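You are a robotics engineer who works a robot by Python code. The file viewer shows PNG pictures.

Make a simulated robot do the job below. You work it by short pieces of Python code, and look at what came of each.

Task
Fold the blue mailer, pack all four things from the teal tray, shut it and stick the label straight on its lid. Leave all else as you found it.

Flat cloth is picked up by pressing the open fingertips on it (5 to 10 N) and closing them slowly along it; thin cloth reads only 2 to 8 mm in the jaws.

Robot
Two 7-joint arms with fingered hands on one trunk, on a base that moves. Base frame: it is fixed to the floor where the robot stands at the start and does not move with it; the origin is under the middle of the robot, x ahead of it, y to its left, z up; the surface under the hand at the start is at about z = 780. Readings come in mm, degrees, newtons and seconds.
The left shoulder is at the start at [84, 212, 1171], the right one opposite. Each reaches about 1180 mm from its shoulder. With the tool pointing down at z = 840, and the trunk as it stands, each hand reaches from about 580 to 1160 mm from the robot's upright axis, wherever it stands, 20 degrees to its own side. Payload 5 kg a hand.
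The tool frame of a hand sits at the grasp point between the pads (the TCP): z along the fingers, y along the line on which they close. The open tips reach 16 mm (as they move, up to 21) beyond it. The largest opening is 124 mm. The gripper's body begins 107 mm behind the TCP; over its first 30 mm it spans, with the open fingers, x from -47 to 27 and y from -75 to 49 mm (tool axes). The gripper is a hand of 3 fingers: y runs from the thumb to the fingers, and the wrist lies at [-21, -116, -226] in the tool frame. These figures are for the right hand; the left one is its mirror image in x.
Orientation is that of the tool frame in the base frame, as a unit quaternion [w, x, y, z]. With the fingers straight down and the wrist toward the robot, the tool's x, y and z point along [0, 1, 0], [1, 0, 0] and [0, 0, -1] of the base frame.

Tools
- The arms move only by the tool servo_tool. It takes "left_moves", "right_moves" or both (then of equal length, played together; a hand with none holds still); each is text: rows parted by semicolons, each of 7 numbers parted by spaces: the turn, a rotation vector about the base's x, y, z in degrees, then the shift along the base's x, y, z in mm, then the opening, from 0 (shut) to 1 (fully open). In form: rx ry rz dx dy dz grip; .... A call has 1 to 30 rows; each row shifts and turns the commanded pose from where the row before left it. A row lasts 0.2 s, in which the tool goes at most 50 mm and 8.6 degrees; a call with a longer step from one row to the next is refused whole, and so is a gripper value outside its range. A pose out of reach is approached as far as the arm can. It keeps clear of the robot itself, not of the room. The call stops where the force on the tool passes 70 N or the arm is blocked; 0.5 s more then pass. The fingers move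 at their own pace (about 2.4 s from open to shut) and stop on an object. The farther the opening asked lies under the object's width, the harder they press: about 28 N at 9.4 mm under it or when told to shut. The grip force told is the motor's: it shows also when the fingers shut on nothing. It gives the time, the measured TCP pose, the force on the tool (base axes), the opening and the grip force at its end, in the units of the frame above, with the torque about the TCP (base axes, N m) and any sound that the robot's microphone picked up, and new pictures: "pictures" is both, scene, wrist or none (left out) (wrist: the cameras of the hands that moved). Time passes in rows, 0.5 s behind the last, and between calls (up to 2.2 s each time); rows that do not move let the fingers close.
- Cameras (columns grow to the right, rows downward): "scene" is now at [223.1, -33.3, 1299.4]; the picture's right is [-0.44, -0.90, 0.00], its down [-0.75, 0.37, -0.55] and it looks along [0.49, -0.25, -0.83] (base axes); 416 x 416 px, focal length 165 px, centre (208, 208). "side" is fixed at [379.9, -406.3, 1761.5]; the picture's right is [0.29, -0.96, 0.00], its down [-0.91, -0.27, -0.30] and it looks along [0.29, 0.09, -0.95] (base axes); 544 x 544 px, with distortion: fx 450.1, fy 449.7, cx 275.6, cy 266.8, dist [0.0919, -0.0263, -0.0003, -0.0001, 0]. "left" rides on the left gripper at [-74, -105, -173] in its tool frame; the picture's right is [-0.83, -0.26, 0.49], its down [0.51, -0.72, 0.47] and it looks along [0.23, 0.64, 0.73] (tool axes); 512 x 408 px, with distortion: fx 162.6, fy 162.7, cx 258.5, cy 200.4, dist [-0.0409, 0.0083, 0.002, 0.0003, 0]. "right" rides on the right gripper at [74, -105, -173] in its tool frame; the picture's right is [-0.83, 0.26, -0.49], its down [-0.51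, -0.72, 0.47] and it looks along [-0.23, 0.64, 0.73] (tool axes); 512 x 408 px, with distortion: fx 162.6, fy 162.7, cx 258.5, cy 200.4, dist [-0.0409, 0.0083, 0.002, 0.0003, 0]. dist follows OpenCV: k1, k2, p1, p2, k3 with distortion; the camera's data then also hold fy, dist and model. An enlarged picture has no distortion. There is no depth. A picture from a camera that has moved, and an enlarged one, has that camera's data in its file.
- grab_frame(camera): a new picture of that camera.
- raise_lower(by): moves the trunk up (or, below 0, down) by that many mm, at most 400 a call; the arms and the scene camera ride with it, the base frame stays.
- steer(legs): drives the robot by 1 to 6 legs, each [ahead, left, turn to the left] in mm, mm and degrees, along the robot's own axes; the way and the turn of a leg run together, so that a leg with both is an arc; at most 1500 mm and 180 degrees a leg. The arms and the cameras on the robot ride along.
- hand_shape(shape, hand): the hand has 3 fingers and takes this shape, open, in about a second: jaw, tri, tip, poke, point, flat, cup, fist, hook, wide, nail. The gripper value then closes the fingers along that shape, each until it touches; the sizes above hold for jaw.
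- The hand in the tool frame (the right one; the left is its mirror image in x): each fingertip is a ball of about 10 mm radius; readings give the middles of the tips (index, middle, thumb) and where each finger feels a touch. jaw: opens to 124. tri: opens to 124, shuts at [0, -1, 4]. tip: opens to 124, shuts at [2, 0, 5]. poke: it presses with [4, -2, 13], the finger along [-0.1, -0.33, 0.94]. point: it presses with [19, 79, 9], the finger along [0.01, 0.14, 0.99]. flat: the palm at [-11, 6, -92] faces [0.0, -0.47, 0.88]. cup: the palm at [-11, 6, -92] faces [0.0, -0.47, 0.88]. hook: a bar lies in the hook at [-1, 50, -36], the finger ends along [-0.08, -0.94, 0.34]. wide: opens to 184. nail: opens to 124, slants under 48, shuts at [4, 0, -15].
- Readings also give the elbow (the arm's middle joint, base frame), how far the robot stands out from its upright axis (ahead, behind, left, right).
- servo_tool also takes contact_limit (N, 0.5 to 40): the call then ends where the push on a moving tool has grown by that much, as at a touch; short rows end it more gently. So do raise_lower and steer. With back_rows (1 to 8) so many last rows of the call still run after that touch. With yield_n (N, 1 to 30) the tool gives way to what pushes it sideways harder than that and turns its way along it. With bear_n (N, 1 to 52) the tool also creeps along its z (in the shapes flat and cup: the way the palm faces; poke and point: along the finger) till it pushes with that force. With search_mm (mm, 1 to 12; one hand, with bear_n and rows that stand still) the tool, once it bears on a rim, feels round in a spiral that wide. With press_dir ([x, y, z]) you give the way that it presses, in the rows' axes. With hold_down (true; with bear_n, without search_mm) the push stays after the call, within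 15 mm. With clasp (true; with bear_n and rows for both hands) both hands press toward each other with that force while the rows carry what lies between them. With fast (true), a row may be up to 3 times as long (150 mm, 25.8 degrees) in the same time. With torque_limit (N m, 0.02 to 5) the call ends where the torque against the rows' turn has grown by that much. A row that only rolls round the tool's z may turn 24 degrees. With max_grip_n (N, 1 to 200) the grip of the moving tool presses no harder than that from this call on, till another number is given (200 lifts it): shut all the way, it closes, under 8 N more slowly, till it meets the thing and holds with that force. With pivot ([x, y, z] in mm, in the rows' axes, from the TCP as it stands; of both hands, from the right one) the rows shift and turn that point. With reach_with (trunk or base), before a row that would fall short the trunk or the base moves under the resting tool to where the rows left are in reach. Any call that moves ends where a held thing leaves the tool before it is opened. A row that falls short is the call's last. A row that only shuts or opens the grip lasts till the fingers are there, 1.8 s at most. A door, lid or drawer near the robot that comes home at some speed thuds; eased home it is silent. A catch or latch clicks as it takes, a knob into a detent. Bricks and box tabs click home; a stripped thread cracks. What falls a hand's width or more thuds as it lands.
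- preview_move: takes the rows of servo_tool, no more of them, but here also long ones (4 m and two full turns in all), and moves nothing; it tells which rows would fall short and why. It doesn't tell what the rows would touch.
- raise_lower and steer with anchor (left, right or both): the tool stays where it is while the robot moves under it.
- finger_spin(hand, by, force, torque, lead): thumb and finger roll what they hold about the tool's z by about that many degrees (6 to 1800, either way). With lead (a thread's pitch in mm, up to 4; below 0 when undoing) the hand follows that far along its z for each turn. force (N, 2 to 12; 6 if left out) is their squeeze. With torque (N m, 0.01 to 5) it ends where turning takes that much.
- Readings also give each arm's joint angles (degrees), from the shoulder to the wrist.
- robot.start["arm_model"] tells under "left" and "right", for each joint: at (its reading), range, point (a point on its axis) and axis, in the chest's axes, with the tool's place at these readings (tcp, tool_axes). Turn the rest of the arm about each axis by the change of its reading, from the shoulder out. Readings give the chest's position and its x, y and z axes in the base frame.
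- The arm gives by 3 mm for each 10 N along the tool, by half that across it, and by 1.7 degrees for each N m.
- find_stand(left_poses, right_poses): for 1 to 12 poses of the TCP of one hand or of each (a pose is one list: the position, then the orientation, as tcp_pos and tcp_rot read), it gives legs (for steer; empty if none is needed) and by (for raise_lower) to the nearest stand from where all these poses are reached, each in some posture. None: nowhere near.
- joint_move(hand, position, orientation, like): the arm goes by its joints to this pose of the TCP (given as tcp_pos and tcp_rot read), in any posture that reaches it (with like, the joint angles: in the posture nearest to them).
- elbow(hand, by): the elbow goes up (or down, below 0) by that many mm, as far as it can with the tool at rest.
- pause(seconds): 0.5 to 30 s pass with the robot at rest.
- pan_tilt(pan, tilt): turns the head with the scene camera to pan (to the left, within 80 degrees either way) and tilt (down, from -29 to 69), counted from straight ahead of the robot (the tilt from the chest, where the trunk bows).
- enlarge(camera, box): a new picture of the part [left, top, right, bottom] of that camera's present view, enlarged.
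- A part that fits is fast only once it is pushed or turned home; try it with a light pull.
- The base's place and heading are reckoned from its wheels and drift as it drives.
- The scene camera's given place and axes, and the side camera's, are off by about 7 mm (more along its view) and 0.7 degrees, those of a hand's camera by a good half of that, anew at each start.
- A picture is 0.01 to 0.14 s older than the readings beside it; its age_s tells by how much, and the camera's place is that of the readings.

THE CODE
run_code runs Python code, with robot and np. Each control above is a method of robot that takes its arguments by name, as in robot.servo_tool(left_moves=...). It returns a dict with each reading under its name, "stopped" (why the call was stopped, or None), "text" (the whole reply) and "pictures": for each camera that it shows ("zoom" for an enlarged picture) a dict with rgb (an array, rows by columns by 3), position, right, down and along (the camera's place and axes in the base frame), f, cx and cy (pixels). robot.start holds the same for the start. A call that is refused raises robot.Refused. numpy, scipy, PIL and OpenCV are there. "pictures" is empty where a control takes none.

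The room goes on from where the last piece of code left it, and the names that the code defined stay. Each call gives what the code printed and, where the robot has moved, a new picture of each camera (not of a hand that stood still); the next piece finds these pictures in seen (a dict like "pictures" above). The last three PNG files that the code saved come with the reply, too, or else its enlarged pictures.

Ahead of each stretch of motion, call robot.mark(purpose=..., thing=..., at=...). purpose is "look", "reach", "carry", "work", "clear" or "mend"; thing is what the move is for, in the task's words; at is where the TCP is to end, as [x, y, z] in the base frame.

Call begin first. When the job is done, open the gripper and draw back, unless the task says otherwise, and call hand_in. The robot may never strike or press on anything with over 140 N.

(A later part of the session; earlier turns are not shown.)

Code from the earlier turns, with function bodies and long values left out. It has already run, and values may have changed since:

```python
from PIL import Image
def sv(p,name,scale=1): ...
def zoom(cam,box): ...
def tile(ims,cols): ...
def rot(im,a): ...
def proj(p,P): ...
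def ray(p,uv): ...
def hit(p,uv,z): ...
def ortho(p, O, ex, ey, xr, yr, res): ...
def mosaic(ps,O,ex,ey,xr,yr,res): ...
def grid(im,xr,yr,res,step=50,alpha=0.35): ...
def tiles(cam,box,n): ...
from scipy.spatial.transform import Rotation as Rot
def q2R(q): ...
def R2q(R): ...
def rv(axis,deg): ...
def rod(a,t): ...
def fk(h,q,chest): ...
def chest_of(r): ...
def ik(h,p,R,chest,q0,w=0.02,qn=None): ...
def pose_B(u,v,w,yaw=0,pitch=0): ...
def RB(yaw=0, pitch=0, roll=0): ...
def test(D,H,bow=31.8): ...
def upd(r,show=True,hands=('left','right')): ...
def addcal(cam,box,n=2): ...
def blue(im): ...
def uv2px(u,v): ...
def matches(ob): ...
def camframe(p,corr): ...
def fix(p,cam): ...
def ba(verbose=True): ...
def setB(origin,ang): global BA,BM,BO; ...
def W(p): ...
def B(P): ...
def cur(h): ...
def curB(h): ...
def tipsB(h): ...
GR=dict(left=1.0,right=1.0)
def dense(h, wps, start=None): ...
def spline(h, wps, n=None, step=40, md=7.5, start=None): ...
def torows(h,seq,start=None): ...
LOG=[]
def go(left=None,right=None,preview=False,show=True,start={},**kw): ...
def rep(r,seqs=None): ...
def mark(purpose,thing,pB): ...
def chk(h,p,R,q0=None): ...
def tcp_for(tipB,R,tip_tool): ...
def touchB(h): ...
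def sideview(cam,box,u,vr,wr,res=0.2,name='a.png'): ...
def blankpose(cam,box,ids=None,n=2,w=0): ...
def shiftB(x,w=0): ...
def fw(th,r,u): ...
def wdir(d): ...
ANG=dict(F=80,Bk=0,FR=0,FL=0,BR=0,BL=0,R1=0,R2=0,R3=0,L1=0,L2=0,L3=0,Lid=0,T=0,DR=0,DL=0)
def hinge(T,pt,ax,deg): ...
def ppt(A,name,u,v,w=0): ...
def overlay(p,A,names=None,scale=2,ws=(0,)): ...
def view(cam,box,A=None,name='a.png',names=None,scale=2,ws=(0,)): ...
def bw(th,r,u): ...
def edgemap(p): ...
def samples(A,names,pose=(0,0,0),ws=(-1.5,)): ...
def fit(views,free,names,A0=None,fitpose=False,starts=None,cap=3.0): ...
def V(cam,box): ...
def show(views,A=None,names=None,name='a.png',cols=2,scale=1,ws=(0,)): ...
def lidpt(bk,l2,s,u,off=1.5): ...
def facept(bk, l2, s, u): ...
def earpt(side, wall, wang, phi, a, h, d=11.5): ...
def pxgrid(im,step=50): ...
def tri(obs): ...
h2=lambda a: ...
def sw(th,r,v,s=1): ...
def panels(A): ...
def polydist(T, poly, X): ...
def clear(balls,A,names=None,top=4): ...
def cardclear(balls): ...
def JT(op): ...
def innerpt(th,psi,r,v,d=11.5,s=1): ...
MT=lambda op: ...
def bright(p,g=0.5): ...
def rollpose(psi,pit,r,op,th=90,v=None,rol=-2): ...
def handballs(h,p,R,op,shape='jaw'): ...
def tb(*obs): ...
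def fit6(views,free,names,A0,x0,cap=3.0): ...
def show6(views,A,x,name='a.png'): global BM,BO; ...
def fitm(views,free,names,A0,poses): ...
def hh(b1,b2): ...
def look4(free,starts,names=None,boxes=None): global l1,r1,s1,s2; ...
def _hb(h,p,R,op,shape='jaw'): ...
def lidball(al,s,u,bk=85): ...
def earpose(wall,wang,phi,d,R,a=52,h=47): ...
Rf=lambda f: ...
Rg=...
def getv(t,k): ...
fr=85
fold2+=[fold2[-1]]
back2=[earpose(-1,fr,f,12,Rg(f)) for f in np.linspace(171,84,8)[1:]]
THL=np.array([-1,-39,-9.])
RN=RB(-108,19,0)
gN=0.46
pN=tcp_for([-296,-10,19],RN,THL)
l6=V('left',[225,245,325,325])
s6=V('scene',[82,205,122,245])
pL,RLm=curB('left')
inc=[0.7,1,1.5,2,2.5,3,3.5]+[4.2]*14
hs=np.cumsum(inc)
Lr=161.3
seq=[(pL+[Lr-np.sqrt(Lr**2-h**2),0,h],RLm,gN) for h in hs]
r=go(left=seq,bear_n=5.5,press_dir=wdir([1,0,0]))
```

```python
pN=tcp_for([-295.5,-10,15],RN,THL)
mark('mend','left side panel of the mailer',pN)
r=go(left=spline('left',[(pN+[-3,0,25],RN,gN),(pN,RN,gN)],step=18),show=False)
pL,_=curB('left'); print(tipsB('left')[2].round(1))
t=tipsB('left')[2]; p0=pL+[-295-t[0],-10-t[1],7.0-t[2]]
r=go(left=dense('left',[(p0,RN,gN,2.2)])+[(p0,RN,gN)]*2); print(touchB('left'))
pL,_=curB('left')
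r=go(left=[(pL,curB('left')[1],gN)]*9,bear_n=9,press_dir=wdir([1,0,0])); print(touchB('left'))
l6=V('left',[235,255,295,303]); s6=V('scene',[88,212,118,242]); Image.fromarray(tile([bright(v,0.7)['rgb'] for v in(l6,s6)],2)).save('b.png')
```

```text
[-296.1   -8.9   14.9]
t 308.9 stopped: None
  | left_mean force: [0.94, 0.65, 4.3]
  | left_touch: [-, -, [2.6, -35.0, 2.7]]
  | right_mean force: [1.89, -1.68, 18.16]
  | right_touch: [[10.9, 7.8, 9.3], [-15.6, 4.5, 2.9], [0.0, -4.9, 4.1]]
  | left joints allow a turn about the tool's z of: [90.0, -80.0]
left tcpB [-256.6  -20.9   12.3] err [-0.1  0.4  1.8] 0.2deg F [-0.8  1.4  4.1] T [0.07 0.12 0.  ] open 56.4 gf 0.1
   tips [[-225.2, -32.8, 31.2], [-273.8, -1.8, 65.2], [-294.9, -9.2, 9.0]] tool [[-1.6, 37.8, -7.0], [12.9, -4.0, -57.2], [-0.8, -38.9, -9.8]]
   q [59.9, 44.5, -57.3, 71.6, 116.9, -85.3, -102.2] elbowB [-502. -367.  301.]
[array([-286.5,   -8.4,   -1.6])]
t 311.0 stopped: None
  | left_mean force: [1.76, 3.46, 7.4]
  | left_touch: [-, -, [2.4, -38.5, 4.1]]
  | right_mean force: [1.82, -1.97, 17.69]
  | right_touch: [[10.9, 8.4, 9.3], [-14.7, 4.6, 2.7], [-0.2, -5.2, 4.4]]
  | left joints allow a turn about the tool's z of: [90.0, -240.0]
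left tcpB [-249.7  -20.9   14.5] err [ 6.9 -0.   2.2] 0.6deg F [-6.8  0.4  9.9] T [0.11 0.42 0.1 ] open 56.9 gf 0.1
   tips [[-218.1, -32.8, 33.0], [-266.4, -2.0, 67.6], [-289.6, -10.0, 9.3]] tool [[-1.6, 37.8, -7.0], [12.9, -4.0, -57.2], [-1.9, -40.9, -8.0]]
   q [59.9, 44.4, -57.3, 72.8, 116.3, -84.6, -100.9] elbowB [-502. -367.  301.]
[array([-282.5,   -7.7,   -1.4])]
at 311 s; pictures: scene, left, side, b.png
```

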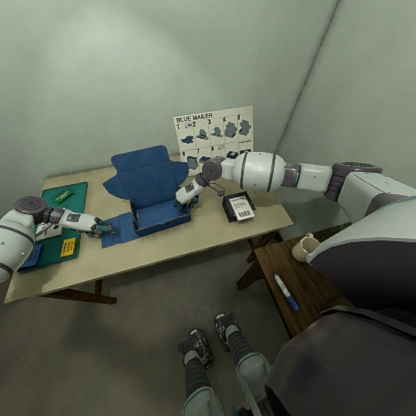

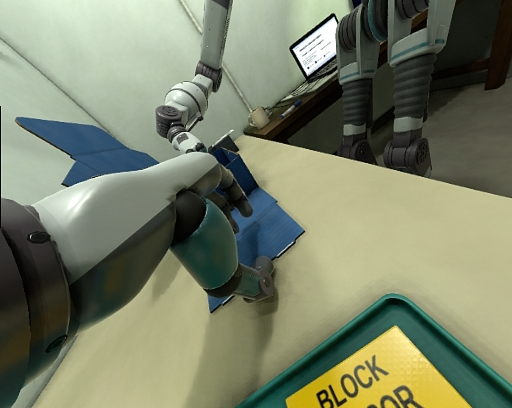

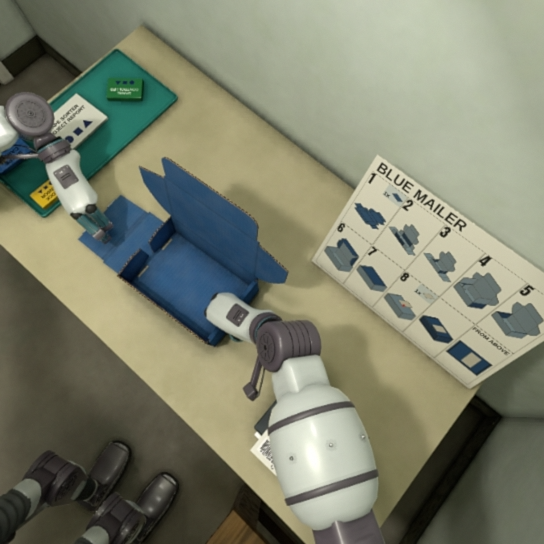

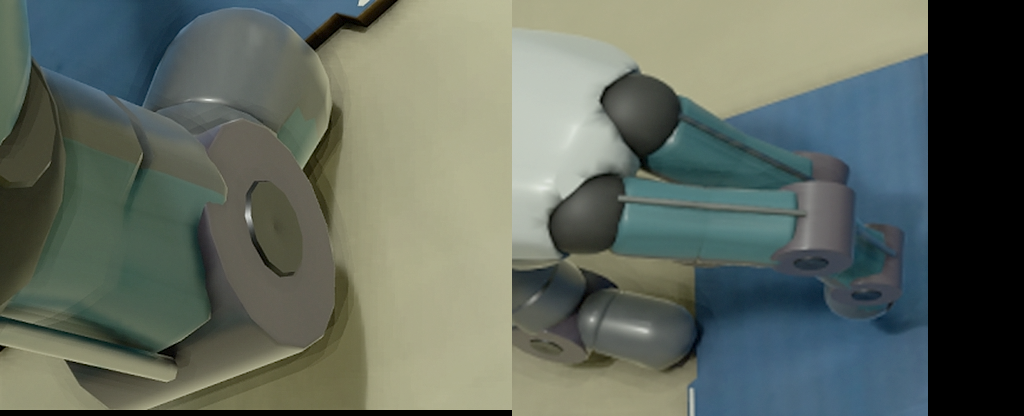

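```python
pL,RLm=curB('left')
inc=[1.5,1.5,1.5,1.5,1.5,2,2.5,3,3.5,4,4,4,4]; hs=np.cumsum(inc)
seq=[(pL+[Lr-np.sqrt(Lr**2-max(0,h-5)**2),0,h],RLm,gN) for h in hs]
mark('work','left side panel of the mailer',seq[-1][0])
r=go(left=seq,bear_n=6.5,press_dir=wdir([1,0,0])); print(touchB('left'))
l6=V('left',[235,250,315,314]); s6=V('scene',[85,208,125,248]); s7=V('side',[65,190,135,260]); Image.fromarray(tile([bright(v,0.7)['rgb'] for v in(l6,s6,s7)],2)).save('b.png')
```

```text
t 314.1 stopped: None
  | left_touch: [-, -, [2.8, -35.0, 3.6]]
  | right_touch: [[11.1, 8.0, 9.1], [-14.6, 4.9, 3.3], [-0.6, -4.5, 4.3]]
  | left joints allow a turn about the tool's z of: [90.0, -240.0]
left tcpB [-247.8  -21.    43.3] err [-0.8 -0.2 -5.7] 0.5deg F [-4.6 -0.4 -0.3] T [-0.04  0.07  0.08] open 57.1 gf 0.2
   tips [[-216.3, -32.8, 62.1], [-265.0, -2.1, 96.2], [-286.0, -10.5, 39.6]] tool [[-1.6, 37.8, -7.0], [12.9, -4.0, -57.2], [-1.6, -38.7, -9.2]]
   q [60.4, 45.8, -55.9, 75.9, 117.0, -85.3, -98.0] elbowB [-514. -364.  312.]
[array([-277.4,   -8.6,   28.7])]
at 314 s; pictures: scene, left, side, b.png
```

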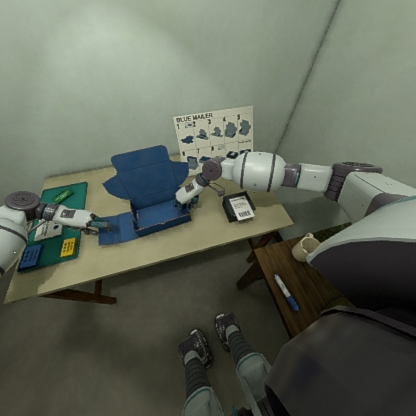

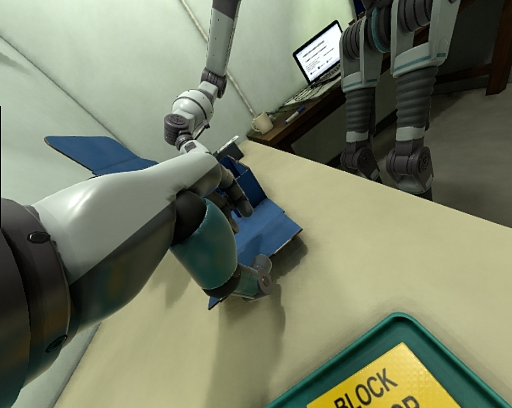

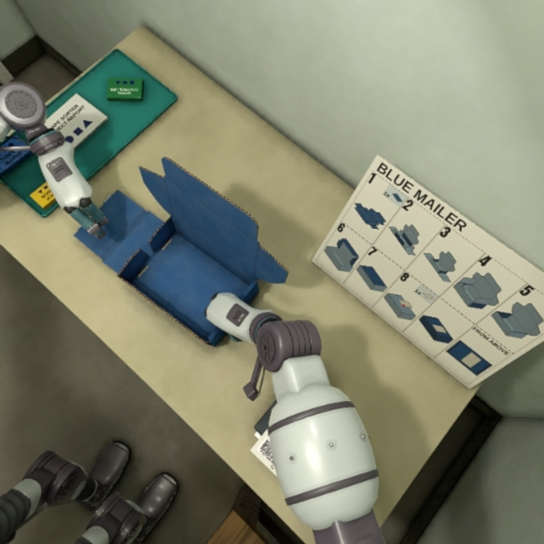

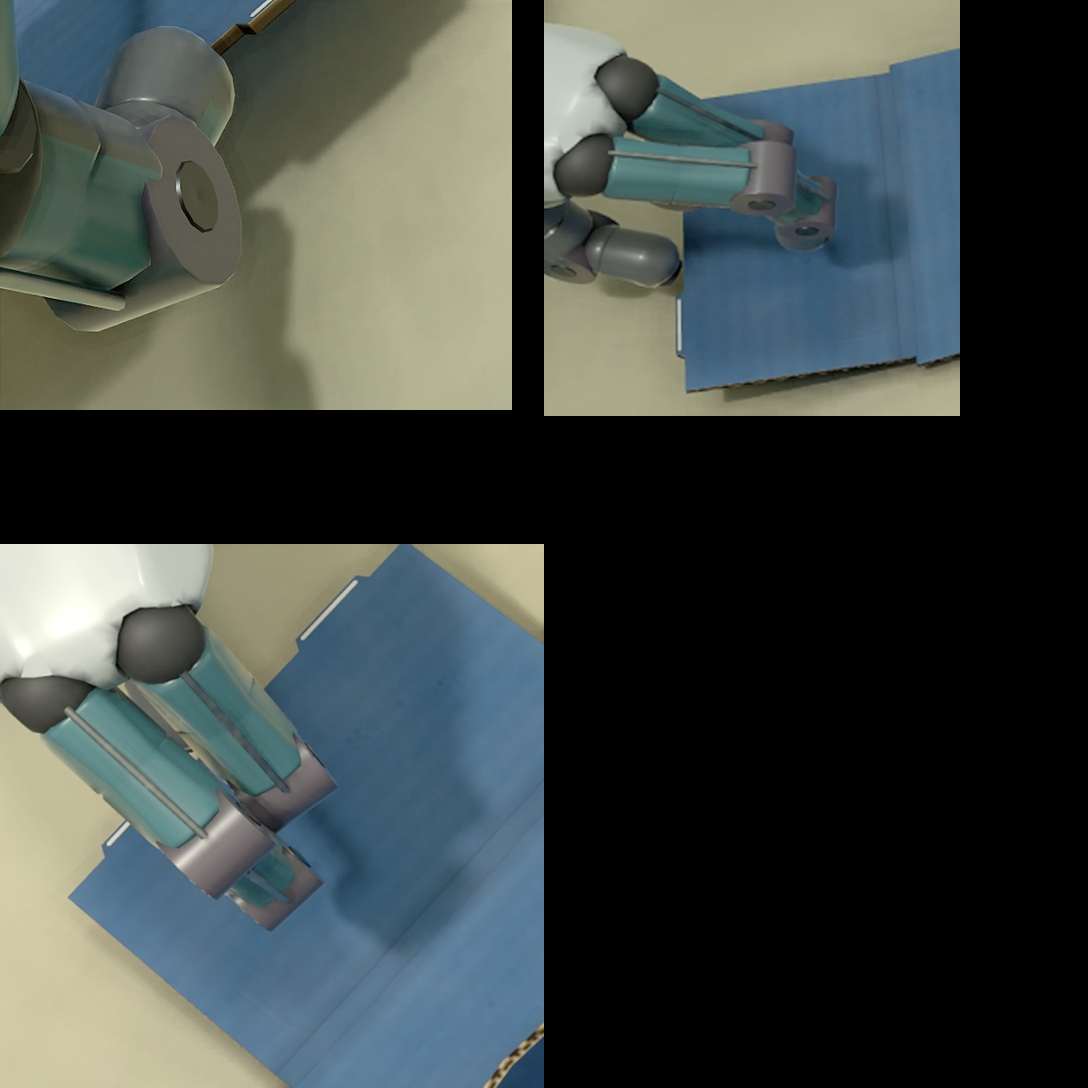

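```python
for i in range(55,60):
    t=LOG[i]; p=getv(t,'right_tcp_pos'); q=getv(t,'right_tcp_rot')
    R=BM.T@Rot.from_quat([q[1],q[2],q[3],q[0]]).as_matrix()
    yaw=np.degrees(np.arctan2(-R[0,1],R[1,1])); pit=np.degrees(np.arcsin(R[2,1])); rol=np.degrees(np.arctan2(R[2,0],-R[2,2]))
    ft=getv(t,'right_fingertips'); th=B(p)+R@np.array(ft[2])
    tl=[l for l in t.split('\n') if l.startswith('right_touch')]
    print(i,getv(t,'clock'),'ypr',np.round([yaw,pit,rol]),'thumb',th.round(1),ft[2],'op',getv(t,'right_opening'),'F',(BM.T@np.array(getv(t,'right_wrist_force'))).round(1),tl[0][13:] if tl else '', 'STOP' if 'stopped' in t else '')
s1=V('side',[60,170,200,310]); s2=V('scene',[85,185,155,255]); l1=V('left',[180,180,340,330])
A,ps=fit([s1,s2,l1],['L1','LP'],['L1','L3'],starts=[{'L1':8,'LP':6}])
show([s1,s2,l1],A,names=['L1','L3'])
```

```text
55 171.3 ypr [110.  19.   0.] thumb [269.1 -14.1  82. ] [0.6, -38.7, -9.0] op 56.9 F [ 3.  -0.3  0.4] [-, -, [-1.6, -34.8, 2.1]] 
56 176.0 ypr [84. 26. -0.] thumb [ 71.2 -24.5 143.1] [0.3, -38.5, -9.7] op 56.9 F [1.3 0.7 3.1] [-, -, [-5.0, -36.2, 4.3]] 
57 179.3 ypr [92. 10.  8.] thumb [274.3 131.9 142.8] [0.7, -55.5, 3.3] op 87.2 F [-0.5 -0.2 -0.5]  
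58 182.9 ypr [94. 15. 20.] thumb [208.9 114.   45.4] [0.7, -55.5, 3.3] op 87.2 F [ 0.2 -0.   0.4]  
59 186.9 ypr [94. 15. 20.] thumb [208.4 112.9  45.6] [0.7, -55.5, 3.3] op 87.2 F [-0.8 -0.2  0.3]  
fit {'L1': 6.4, 'LP': 10.9} [0 0 0] cost 0.93
at 314 s; pictures: a.png
```

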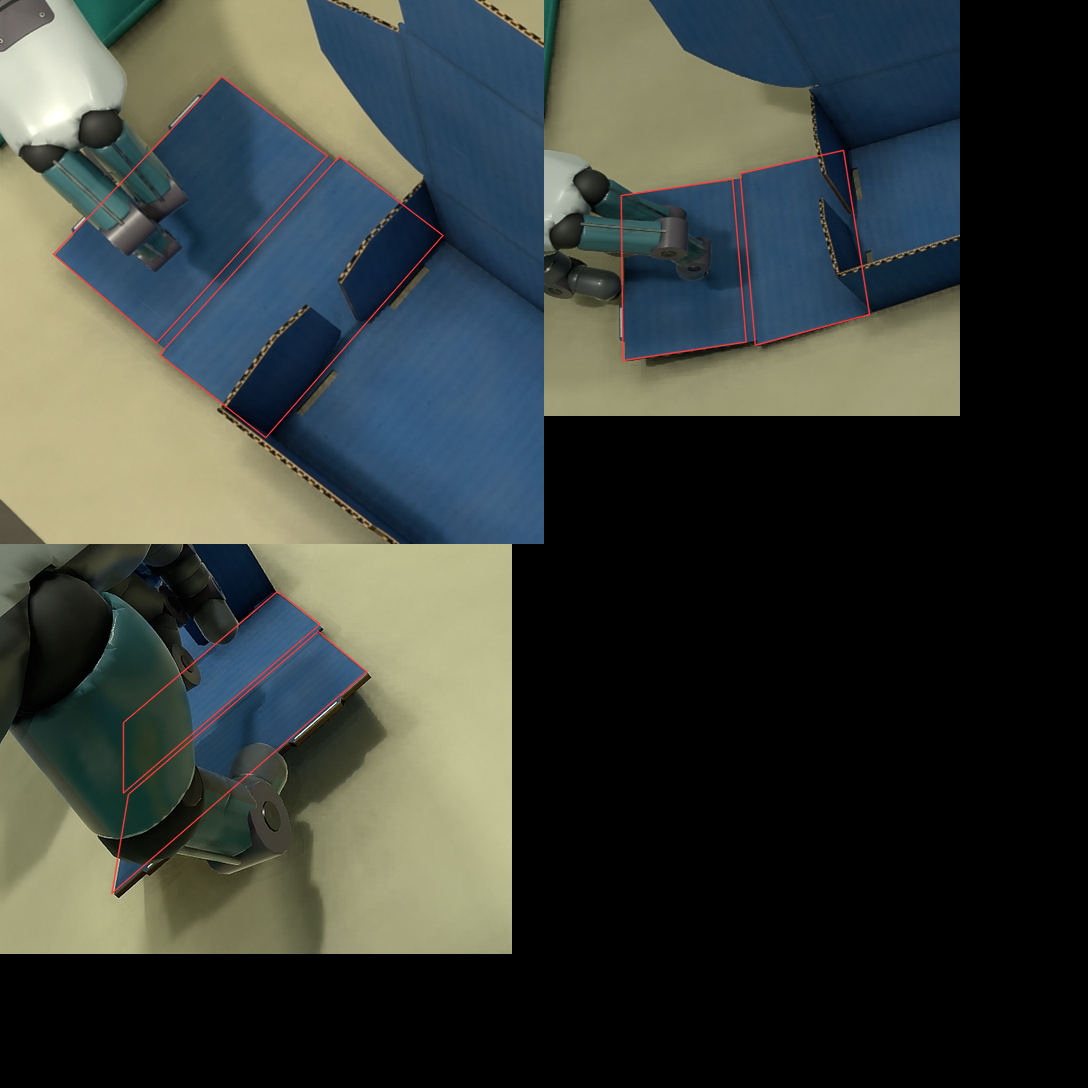

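```python
pL,RLm=curB('left'); tc=touchB('left')[0]; NTL=RLm.T@(tc-pL); H=np.array([-120,0,-1.5])
c0=np.hypot(tc[0]+120,tc[2]+1.5); a0=np.degrees(np.arctan2(tc[2]+1.5,-(tc[0]+120))); print(c0,a0,NTL)
def arcp(a,c,v): return np.array([-120-c*np.cos(np.radians(a)),v,-1.5+c*np.sin(np.radians(a))])
als=[12.5,14.5,17,19.5,22,24.5,27,29.5,32,35,38,41,44,47,50]
cs=c0-np.interp(als,[a0,20,28,36,50],[0,1.9,3.9,4.6,4.8])
seq=[(tcp_for(arcp(a,c,tc[1]),RLm,NTL),RLm,gN) for a,c in zip(als,cs)]
mark('work','left side panel of the mailer',seq[-1][0])
r=go(left=seq); print(touchB('left'))
s1=V('side',[60,170,200,310]); s2=V('scene',[85,175,165,255]); l1=V('left',[180,150,380,330])
A,ps=fit([s1,s2,l1],['L1','LP'],['L1','L3'],starts=[{'L1':36,'LP':28},{'L1':20,'LP':45},{'L1':8,'LP':3}])
show([s1,s2,l1],A,names=['L1','L3'])
```

```text
160.2710204622158 10.861222865344082 [  2.85045945 -34.98298462   3.58248136]
t 317.6 stopped: None
  | left_touch: [-, -, [3.9, -37.2, 5.4]]
  | right_touch: [[11.0, 7.9, 10.0], [-14.6, 5.1, 2.6], [0.1, -5.0, 3.9]]
  | left joints allow a turn about the tool's z of: [100.0, -230.0]
left tcpB [-188.8  -20.7  133.6] err [1.5 0.4 1.4] 0.2deg F [-1.4  0.2  1.3] T [-0.01  0.06  0.02] open 56.8 gf 0.1
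   tips [[-157.4, -32.4, 152.4], [-206.0, -1.6, 186.5], [-227.1, -9.9, 128.5]] tool [[-1.6, 37.8, -7.0], [12.9, -4.0, -57.2], [-1.4, -39.3, -7.9]]
   q [64.0, 46.4, -54.9, 86.7, 117.7, -83.5, -85.8] elbowB [-516. -354.  326.]
[array([-219.5,   -6.7,  116.5])]
fit {'L1': 31.9, 'LP': 36.0} [0 0 0] cost 0.94
at 318 s; pictures: scene, left, side, a.png
```

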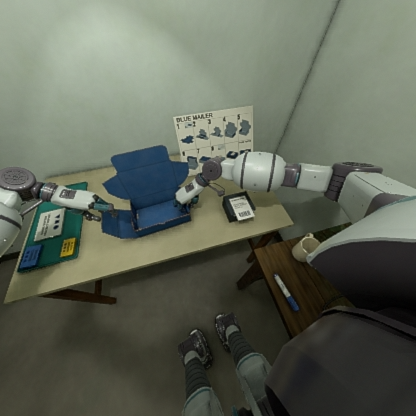

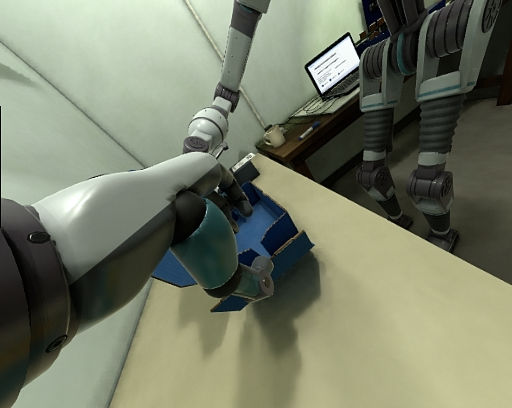

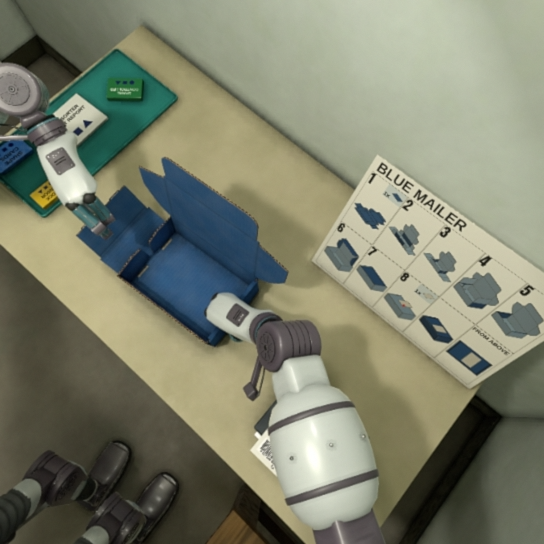

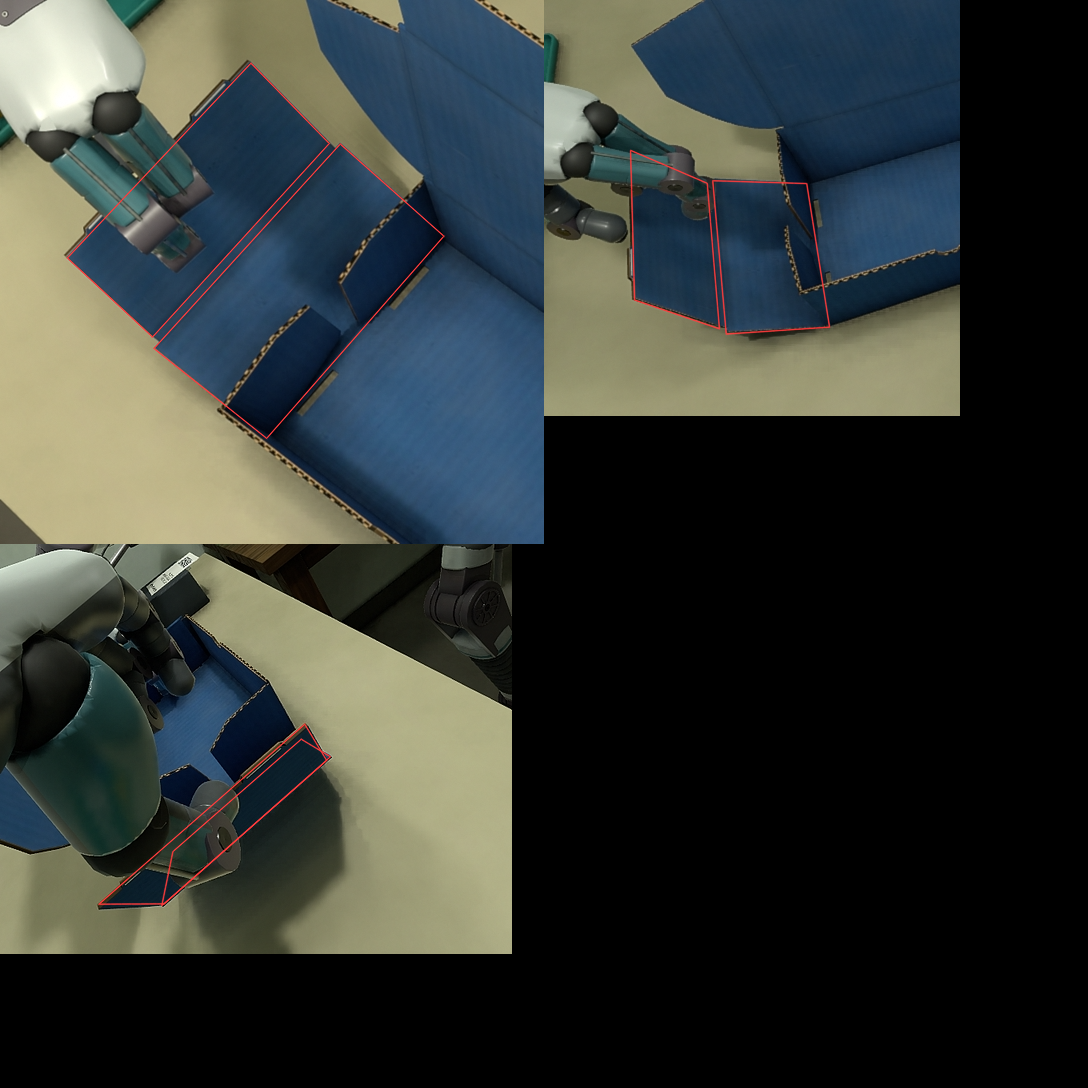

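```python
pL,RLm=curB('left'); tc=touchB('left')[0]; NTL=np.array([3.2,-35.8,4.2]); n0=pL+RLm@NTL
c0=np.hypot(n0[0]+120,n0[2]+1.5); a0=np.degrees(np.arctan2(n0[2]+1.5,-(n0[0]+120))); print(c0,a0)
Ra=lambda a: RB(np.interp(a,[50,100],[-108,-96]),np.interp(a,[50,106],[19,22]),0)
up=[(tcp_for(arcp(a,c0-np.interp(a,[50,106],[0,1]),n0[1]),Ra(a),NTL),Ra(a),gN) for a in np.linspace(a0,107,15)[1:]]
mark('work','left side wall of the mailer',up[-1][0])
r=go(left=up); print(touchB('left'))
s1=V('side',[80,170,220,310]); s2=V('scene',[95,165,175,245]); l1=V('left',[160,130,380,330])
A,ps=fit([s1,s2,l1],['L1','LP'],['L1','L3'],starts=[{'L1':89,'LP':36},{'L1':80,'LP':50},{'L1':45,'LP':12}])
show([s1,s2,l1],A,names=['L1','L3'])
```

```text
155.16814808128433 50.4417231748084
t 321.0 stopped: None
  | left_touch: [-, -, [4.9, -36.6, 3.8]]
  | right_touch: [[11.2, 7.9, 8.7], [-14.4, 5.1, 3.7], [-0.2, -4.9, 4.3]]
  | left joints allow a turn about the tool's z of: [130.0, -200.0]
left tcpB [-42.4 -14.8 162.6] err [ 1.4 -0.7 -0.6] 0.1deg F [-1.8  0.5  0.5] T [0.   0.05 0.04] open 56.8 gf 0.0
   tips [[-10.4, -19.7, 183.3], [-66.1, 0.6, 214.1], [-83.0, -11.5, 156.6]] tool [[-1.6, 37.8, -7.0], [12.9, -4.0, -57.2], [-0.8, -40.0, -9.7]]
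   q [63.0, 41.1, -55.9, 97.2, 111.2, -65.5, -66.4] elbowB [-483. -338.  307.]
[array([-74.3,  -6.6, 145.4])]
fit {'L1': 89.7, 'LP': 35.8} [0 0 0] cost 0.83
at 321 s; pictures: scene, left, side, a.png
```

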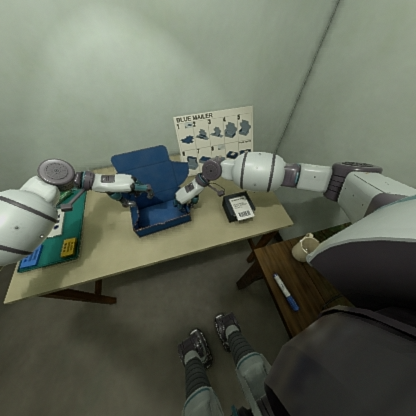

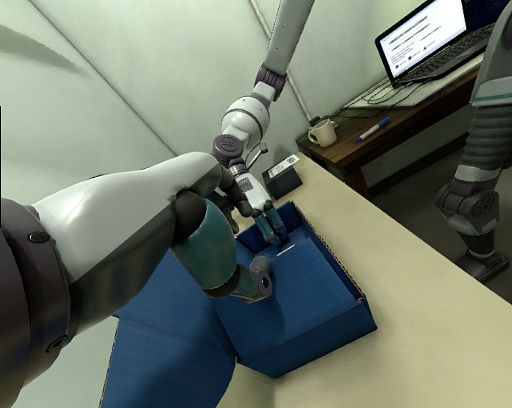

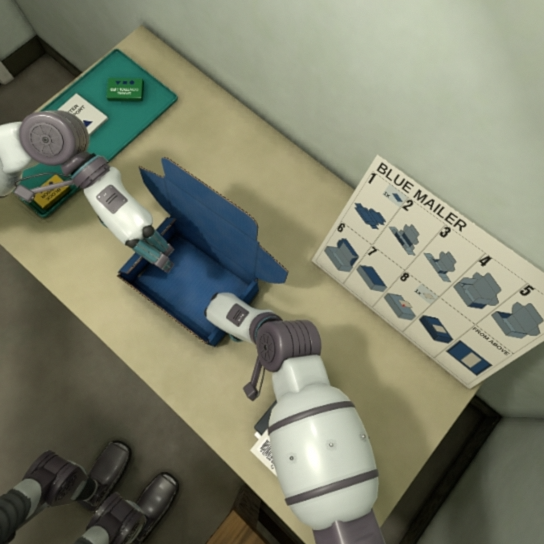

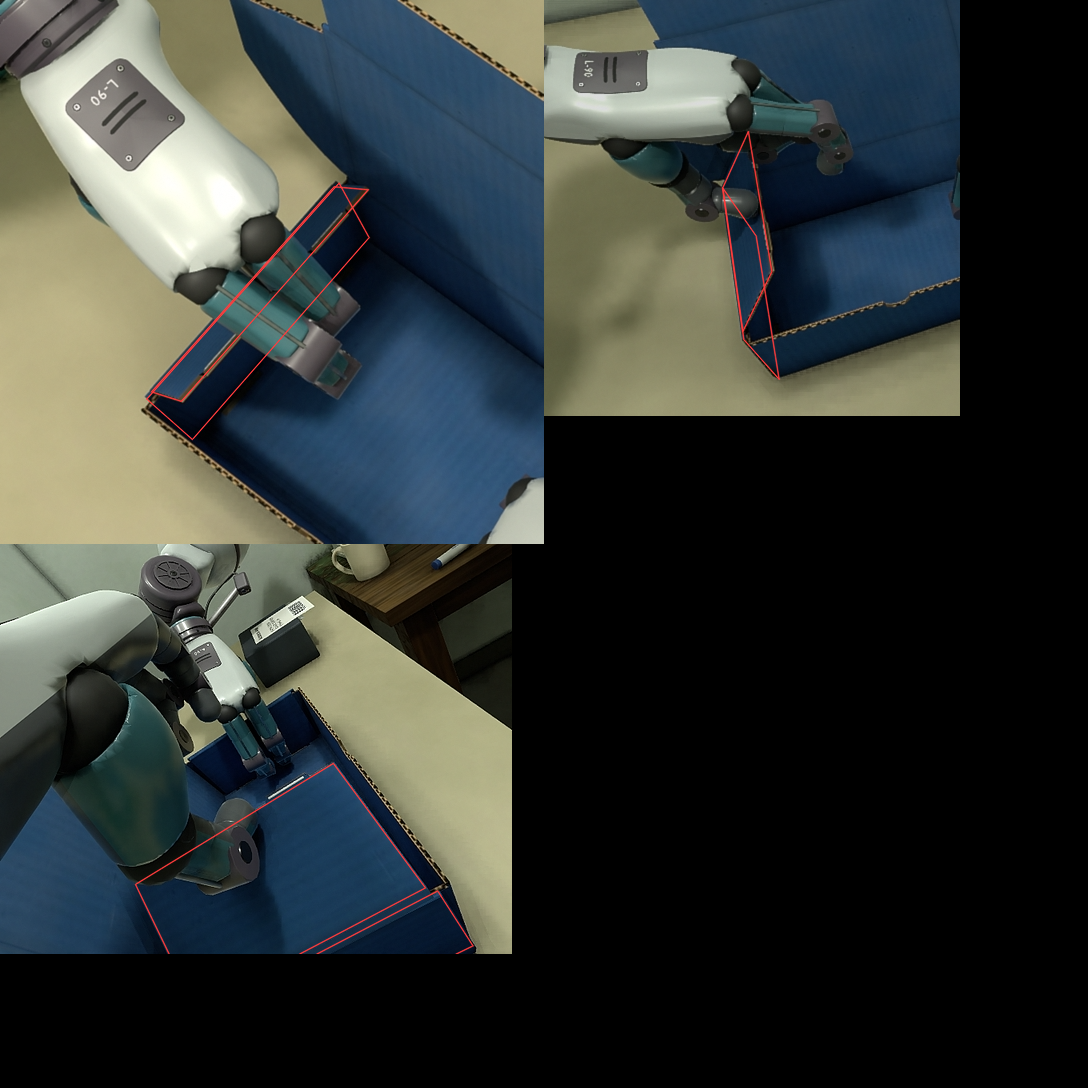

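```python
dn=[(tcp_for(arcp(a,np.interp(a,[54,80,107],[158,155,154]),n0[1]),Ra(107),NTL),Ra(107),gN) for a in np.linspace(107,54,8)[1:]]
RJ=RB(-90,31,0); pJ=np.array([-312,-8,116.])
out=spline('left',[(dn[-1][0]+[-60,3,0],RB(-93,26,0),gN),(pJ,RJ,gN)],step=28,start=dn[-1])
mark('reach','left side wall of the mailer',pJ)
r=go(left=dn+out,show=False); print(r['stopped'])
r=robot.hand_shape(shape='jaw',hand='left'); upd(r,False); GR['left']=1.0; rep(r)
look4(['F','Bk','Lid','FL','BL','L1','LP'],[{'L1':45,'LP':12},{'L1':52,'LP':5}],boxes=dict(side=[60,170,310,420],scene=[80,135,220,275],left=[170,100,410,290]))
```

```text
None
t 324.8 stopped: None
  | right_touch: [[11.6, 7.2, 9.2], [-14.7, 4.1, 3.3], [-0.3, -5.4, 5.0]]
left tcpB [-312.5   -9.1  115.1]  F [-0.2 -0.9  0.5] T [ 0.   -0.01 -0.03] open 114.2 gf 0.0
   tips [[-250.7, -17.5, 146.6], [-256.9, 6.2, 143.0], [-373.3, -8.8, 76.5]] tool [[-7.8, 69.2, 5.0], [15.8, 61.9, 4.8], [-0.2, -72.0, 1.6]]
   q [54.2, 52.6, -44.6, 75.8, 131.0, -81.3, -94.4] elbowB [-548. -423.  318.]
right tcpB [118.3 -13.4  15.8]  F [ 1.4  0.8 17.9] T [-0.18  0.23 -0.07] open 6.0 gf 27.9
   tips [[106.5, -22.2, 12.4], [106.0, 1.7, 14.9], [131.2, -12.4, 11.8]] tool [[9.2, 11.3, 4.1], [-14.8, 12.3, 3.3], [-0.9, -13.2, 2.6]]
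   q [57.2, 51.5, -65.2, 102.6, 88.7, -46.4, -52.2] elbowB [ 587. -291.  317.]
fit {'F': 87.3, 'Bk': 84.5, 'Lid': -2.8, 'FL': 87.2, 'BL': 92.4, 'L1': 45.9, 'LP': 3.3} [-0.19 -0.68  0.17] cost 1.23
at 325 s; pictures: scene, left, side, a.png
```

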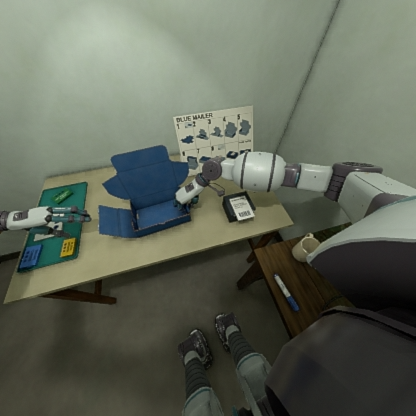

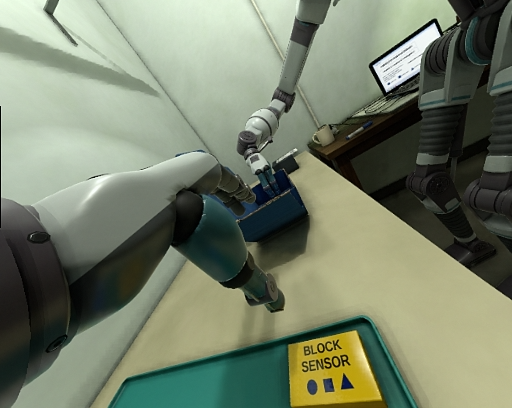

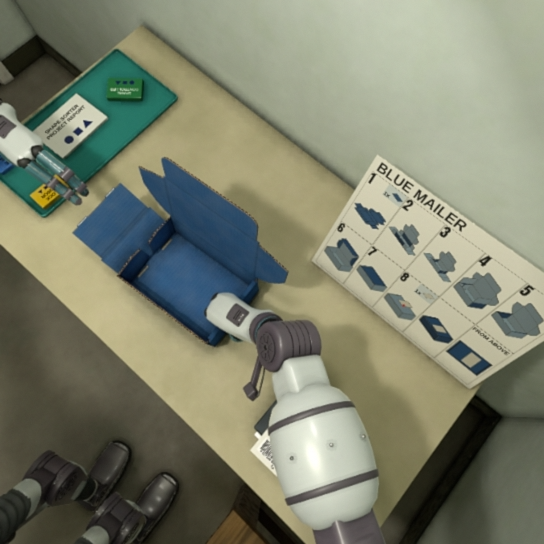

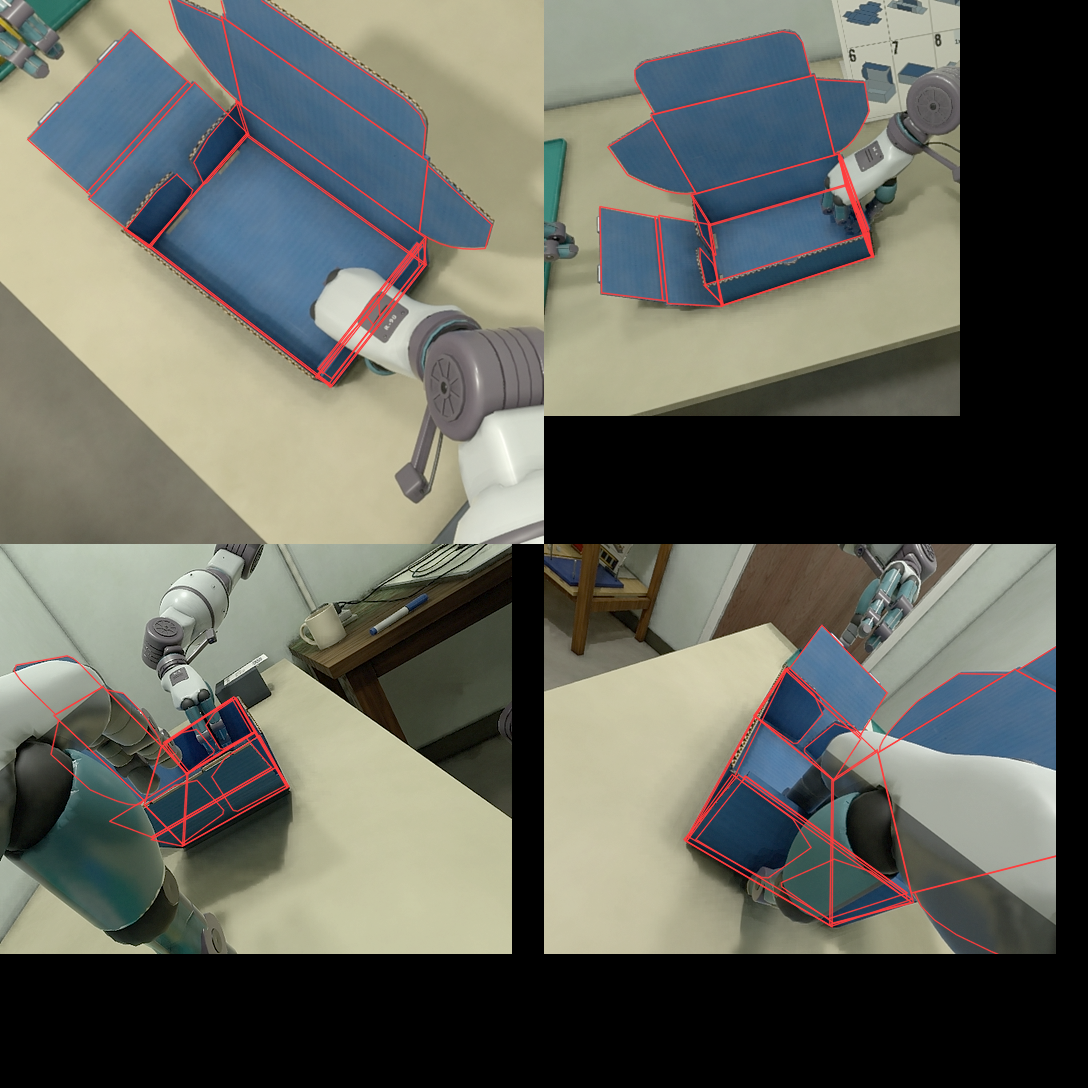

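```python
def JL(op): return np.array([3.5,op/2+10,5.])
VL=14
def lpose(th,psi,r,pit,op,d=11.5,rol=0):
    R=RB(-90,pit,rol); return (tcp_for(innerpt(th,psi,r,VL+3.5,d=d,s=-1),R,JL(op)),R,op/124)
pre=lpose(46,3,60,38,56,d=26)
app=spline('left',[(tcp_for([-268,8,118],RB(-90,35,0),JL(84)),RB(-90,35,0),56/124),pre],n=8)
phA=[]; cf=[]
for th in np.linspace(46,88,11):
    f=(th-46)/42; psi=4+10*f; phA.append(lpose(th,psi,60+1*f,38-20*f,56,d=18-3*f)); cf.append((th,psi))
phB=[]
for psi in np.linspace(14,95,11)[1:]:
    f=(psi-14)/81; phB.append(lpose(90,psi,61-7*f,18+2*f,56,d=15-3*f)); cf.append((90,psi))
o=124
for p,R,g in app:
    o=max(56,o-9.5); print('app',p.round(),round(o),clear(handballs('left',p,R,o),ANG,top=2))
for (th,psi),(p,R,g) in list(zip(cf,phA+phB))[::2]:
    A=dict(ANG); A['L1']=th; A['LP']=psi; b=handballs('left',p,R,56)
    print(round(th),round(psi),p.round(0),clear([x for x in b if x[0] in('index','middle')],A,['L3'],1),clear([x for x in b if x[0] not in('index','middle')],A,None,1),'thumb',[x[1].round() for x in b if x[0]=='thumb'][-1])
go(left=app+phA+phB,preview=True)
```

```text
app [-313.   -2.  106.] 114 [(20.5, 'L3', 'middle', 23), (20.7, 'L3', 'index', 11)]
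app [-313.    2.   97.] 105 [(20.2, 'L3', 'middle', 23), (20.3, 'L3', 'index', 11)]
app [-313.    5.   91.] 96 [(22.9, 'L3', 'index', 11), (22.9, 'L3', 'middle', 23)]
app [-311.    8.   85.] 86 [(24.6, 'L3', 'index', 10), (24.6, 'L3', 'middle', 22)]
app [-304.   10.   80.] 76 [(21.0, 'L3', 'index', 7), (21.0, 'L3', 'middle', 19)]
app [-295.   12.   75.] 67 [(14.9, 'L3', 'index', 7), (14.9, 'L3', 'middle', 19)]
app [-284.   13.   71.] 58 [(9.6, 'L3', 'index', 7), (9.6, 'L3', 'middle', 19)]
app [-271.   14.   69.] 56 [(0.4, 'L3', 'index', 6), (0.4, 'L3', 'middle', 18)]
46 4 [-265.   14.   75.] [(-7.2, 'L3', 'index', 6)] [(76.1, 'L3', 'palm', 16)] thumb [-293.   14.   49.]
54 6 [-249.   14.   95.] [(-5.4, 'L3', 'index', 7)] [(78.5, 'L3', 'palm', 16)] thumb [-279.   14.   70.]
63 8 [-230.   14.  111.] [(-4.8, 'L3', 'index', 7)] [(80.9, 'L3', 'palm', 16)] thumb [-262.   14.   89.]
71 10 [-209.   14.  125.] [(-4.1, 'L3', 'index', 7)] [(75.0, 'DL', 'palm', 16)] thumb [-242.   14.  105.]
80 12 [-186.   14.  134.] [(-3.4, 'L3', 'index', 7)] [(67.2, 'DL', 'palm', 16)] thumb [-221.   14.  117.]
88 14 [-162.   14.  140.] [(-2.5, 'L3', 'index', 7)] [(65.3, 'DL', 'palm', 16)] thumb [-198.   14.  125.]
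90 30 [-139.   14.  135.] [(1.4, 'L3', 'index', 7)] [(55.3, 'L3', 'thumb', 15)] thumb [-175.   14.  120.]
90 46 [-123.   14.  126.] [(2.3, 'L3', 'index', 11)] [(37.6, 'L2', 'thumb', 15)] thumb [-159.   14.  111.]
90 63 [-110.   14.  113.] [(1.7, 'L3', 'index', 11)] [(20.8, 'L2', 'thumb', 15)] thumb [-146.   14.   97.]
90 79 [-102.   14.   98.] [(1.1, 'L3', 'index', 11)] [(6.4, 'L1', 'thumb', 15)] thumb [-138.   14.   82.]
90 95 [-98.  14.  81.] [(0.5, 'L3', 'index', 11)] [(2.3, 'L1', 'thumb', 15)] thumb [-134.   14.   65.]
29 rows; every row is in reach
left fingertips at the last pose, as now bent (base frame): [[599.0, -134.0, 884.0], [624.0, -136.0, 881.0], [652.0, -11.0, 838.0]]
at 325 s; pictures: scene, side
```

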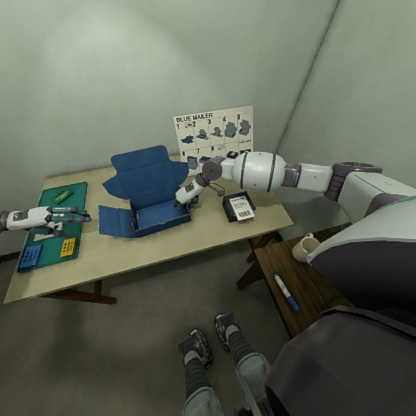

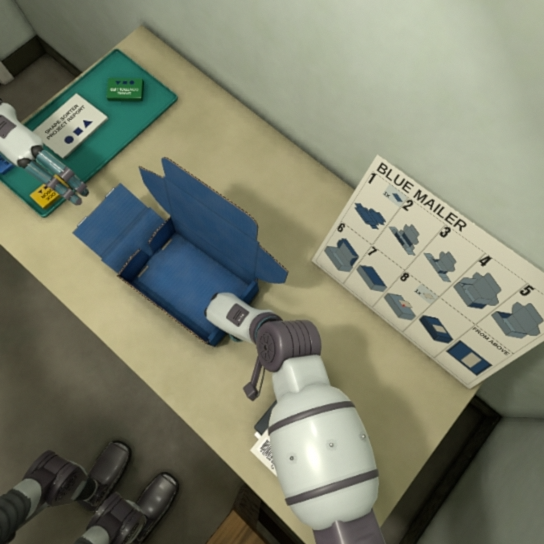

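```python
mark('work','left side wall of the mailer',phB[-1][0])
r=go(left=app+phA+phB,max_grip_n=14); print(touchB('left'))
if not r['stopped']:
    PS=[105,115,125,135]; pits=[18,14.5,11,8]
    seq=[]
    for psi,pit,rr in zip(PS,pits,[54,56,59,63]):
        R=RB(-90,pit,0); f=innerpt(90,psi,rr,VL+3.5,s=-1)
        p=tcp_for(f,R,JL(56)); th=p+R@np.array([0,-39,3.5]); p[0]+=-132.5-th[0]
        seq.append((p,R,56/124)); print(psi,(p+R@JL(56)).round(1),f.round(1))
    mark('work','left inner wall of the mailer',seq[-1][0])
    r=go(left=seq,contact_limit=12); print(touchB('left'))
ANG.pop('LP',None); ANG.update(L1=90,L2=60,L3=72)
look4(['F','Bk','Lid','L1','L2','L3'],[{'L2':60,'L3':72},{'L2':35,'L3':80}],names=['floor','front','back','lid','tuck','R1','R3','DR','DL','L1','L3'],boxes=dict(side=[90,190,290,390],scene=[90,145,210,265],left=[130,100,410,323]))
```

```text
t 331.2 stopped: None
  | left_touch: [-, [13.1, 34.6, 16.1], -]
  | right_touch: [[11.0, 7.9, 8.7], [-14.9, 5.1, 3.0], [-0.6, -5.4, 4.5]]
  | left joints allow a turn about the tool's z of: [130.0, -210.0]
left tcpB [-97.7  14.2  82.5] err [0.5 0.2 1.6] 0.3deg F [-0.8  0.8  1. ] T [ 0.   -0.04  0.02] open 55.9 gf 0.0
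   tips [[-60.7, 6.0, 91.0], [-59.6, 30.4, 90.7], [-132.4, 14.2, 66.4]] tool [[-8.3, 37.6, 4.8], [16.1, 38.6, 5.5], [0.0, -38.1, 3.1]]
   q [59.8, 42.4, -57.1, 89.2, 111.1, -61.8, -73.4] elbowB [-494. -354.  292.]
[array([-59.7,  27.4,  79.4])]
105 [-58.8  17.5  78.7] [-60.1  17.5  78.7]
115 [-57.6  17.5  67.9] [-59.3  17.5  67.9]
125 [-56.6  17.5  56.2] [-59.8  17.5  56.2]
135 [-56.   17.5  43.8] [-61.8  17.5  43.8]
t 333.4 stopped: None
  | left_touch: [[-8.2, 30.9, 10.5], [21.4, 36.1, 15.8], -]
  | right_touch: [[11.6, 7.5, 8.3], [-15.6, 4.4, 2.9], [0.4, -4.4, 3.2]]
  | left joints allow a turn about the tool's z of: [130.0, -200.0]
left tcpB [-95.   15.   44.3] err [-0.6  1.   0.9] 0.3deg F [0.2 0.1 1.2] T [ 0.04 -0.07 -0.01] open 56.4 gf 0.1
   tips [[-57.1, 6.9, 44.9], [-56.1, 31.3, 44.4], [-132.3, 14.8, 35.9]] tool [[-8.3, 37.6, 4.8], [16.1, 38.6, 5.5], [0.0, -38.1, 3.1]]
   q [63.1, 40.7, -63.2, 90.0, 98.5, -61.3, -64.7] elbowB [-485. -332.  302.]
[array([-62.9,   7. ,  38.3]), array([-57.1,  36.6,  33.8])]
fit {'F': 87.6, 'Bk': 84.6, 'Lid': -2.6, 'L1': 90.2, 'L2': 105.1, 'L3': 21.5} [-0.09 -0.08 -0.17] cost 1.19
at 333 s; pictures: scene, left, side, a.png
```

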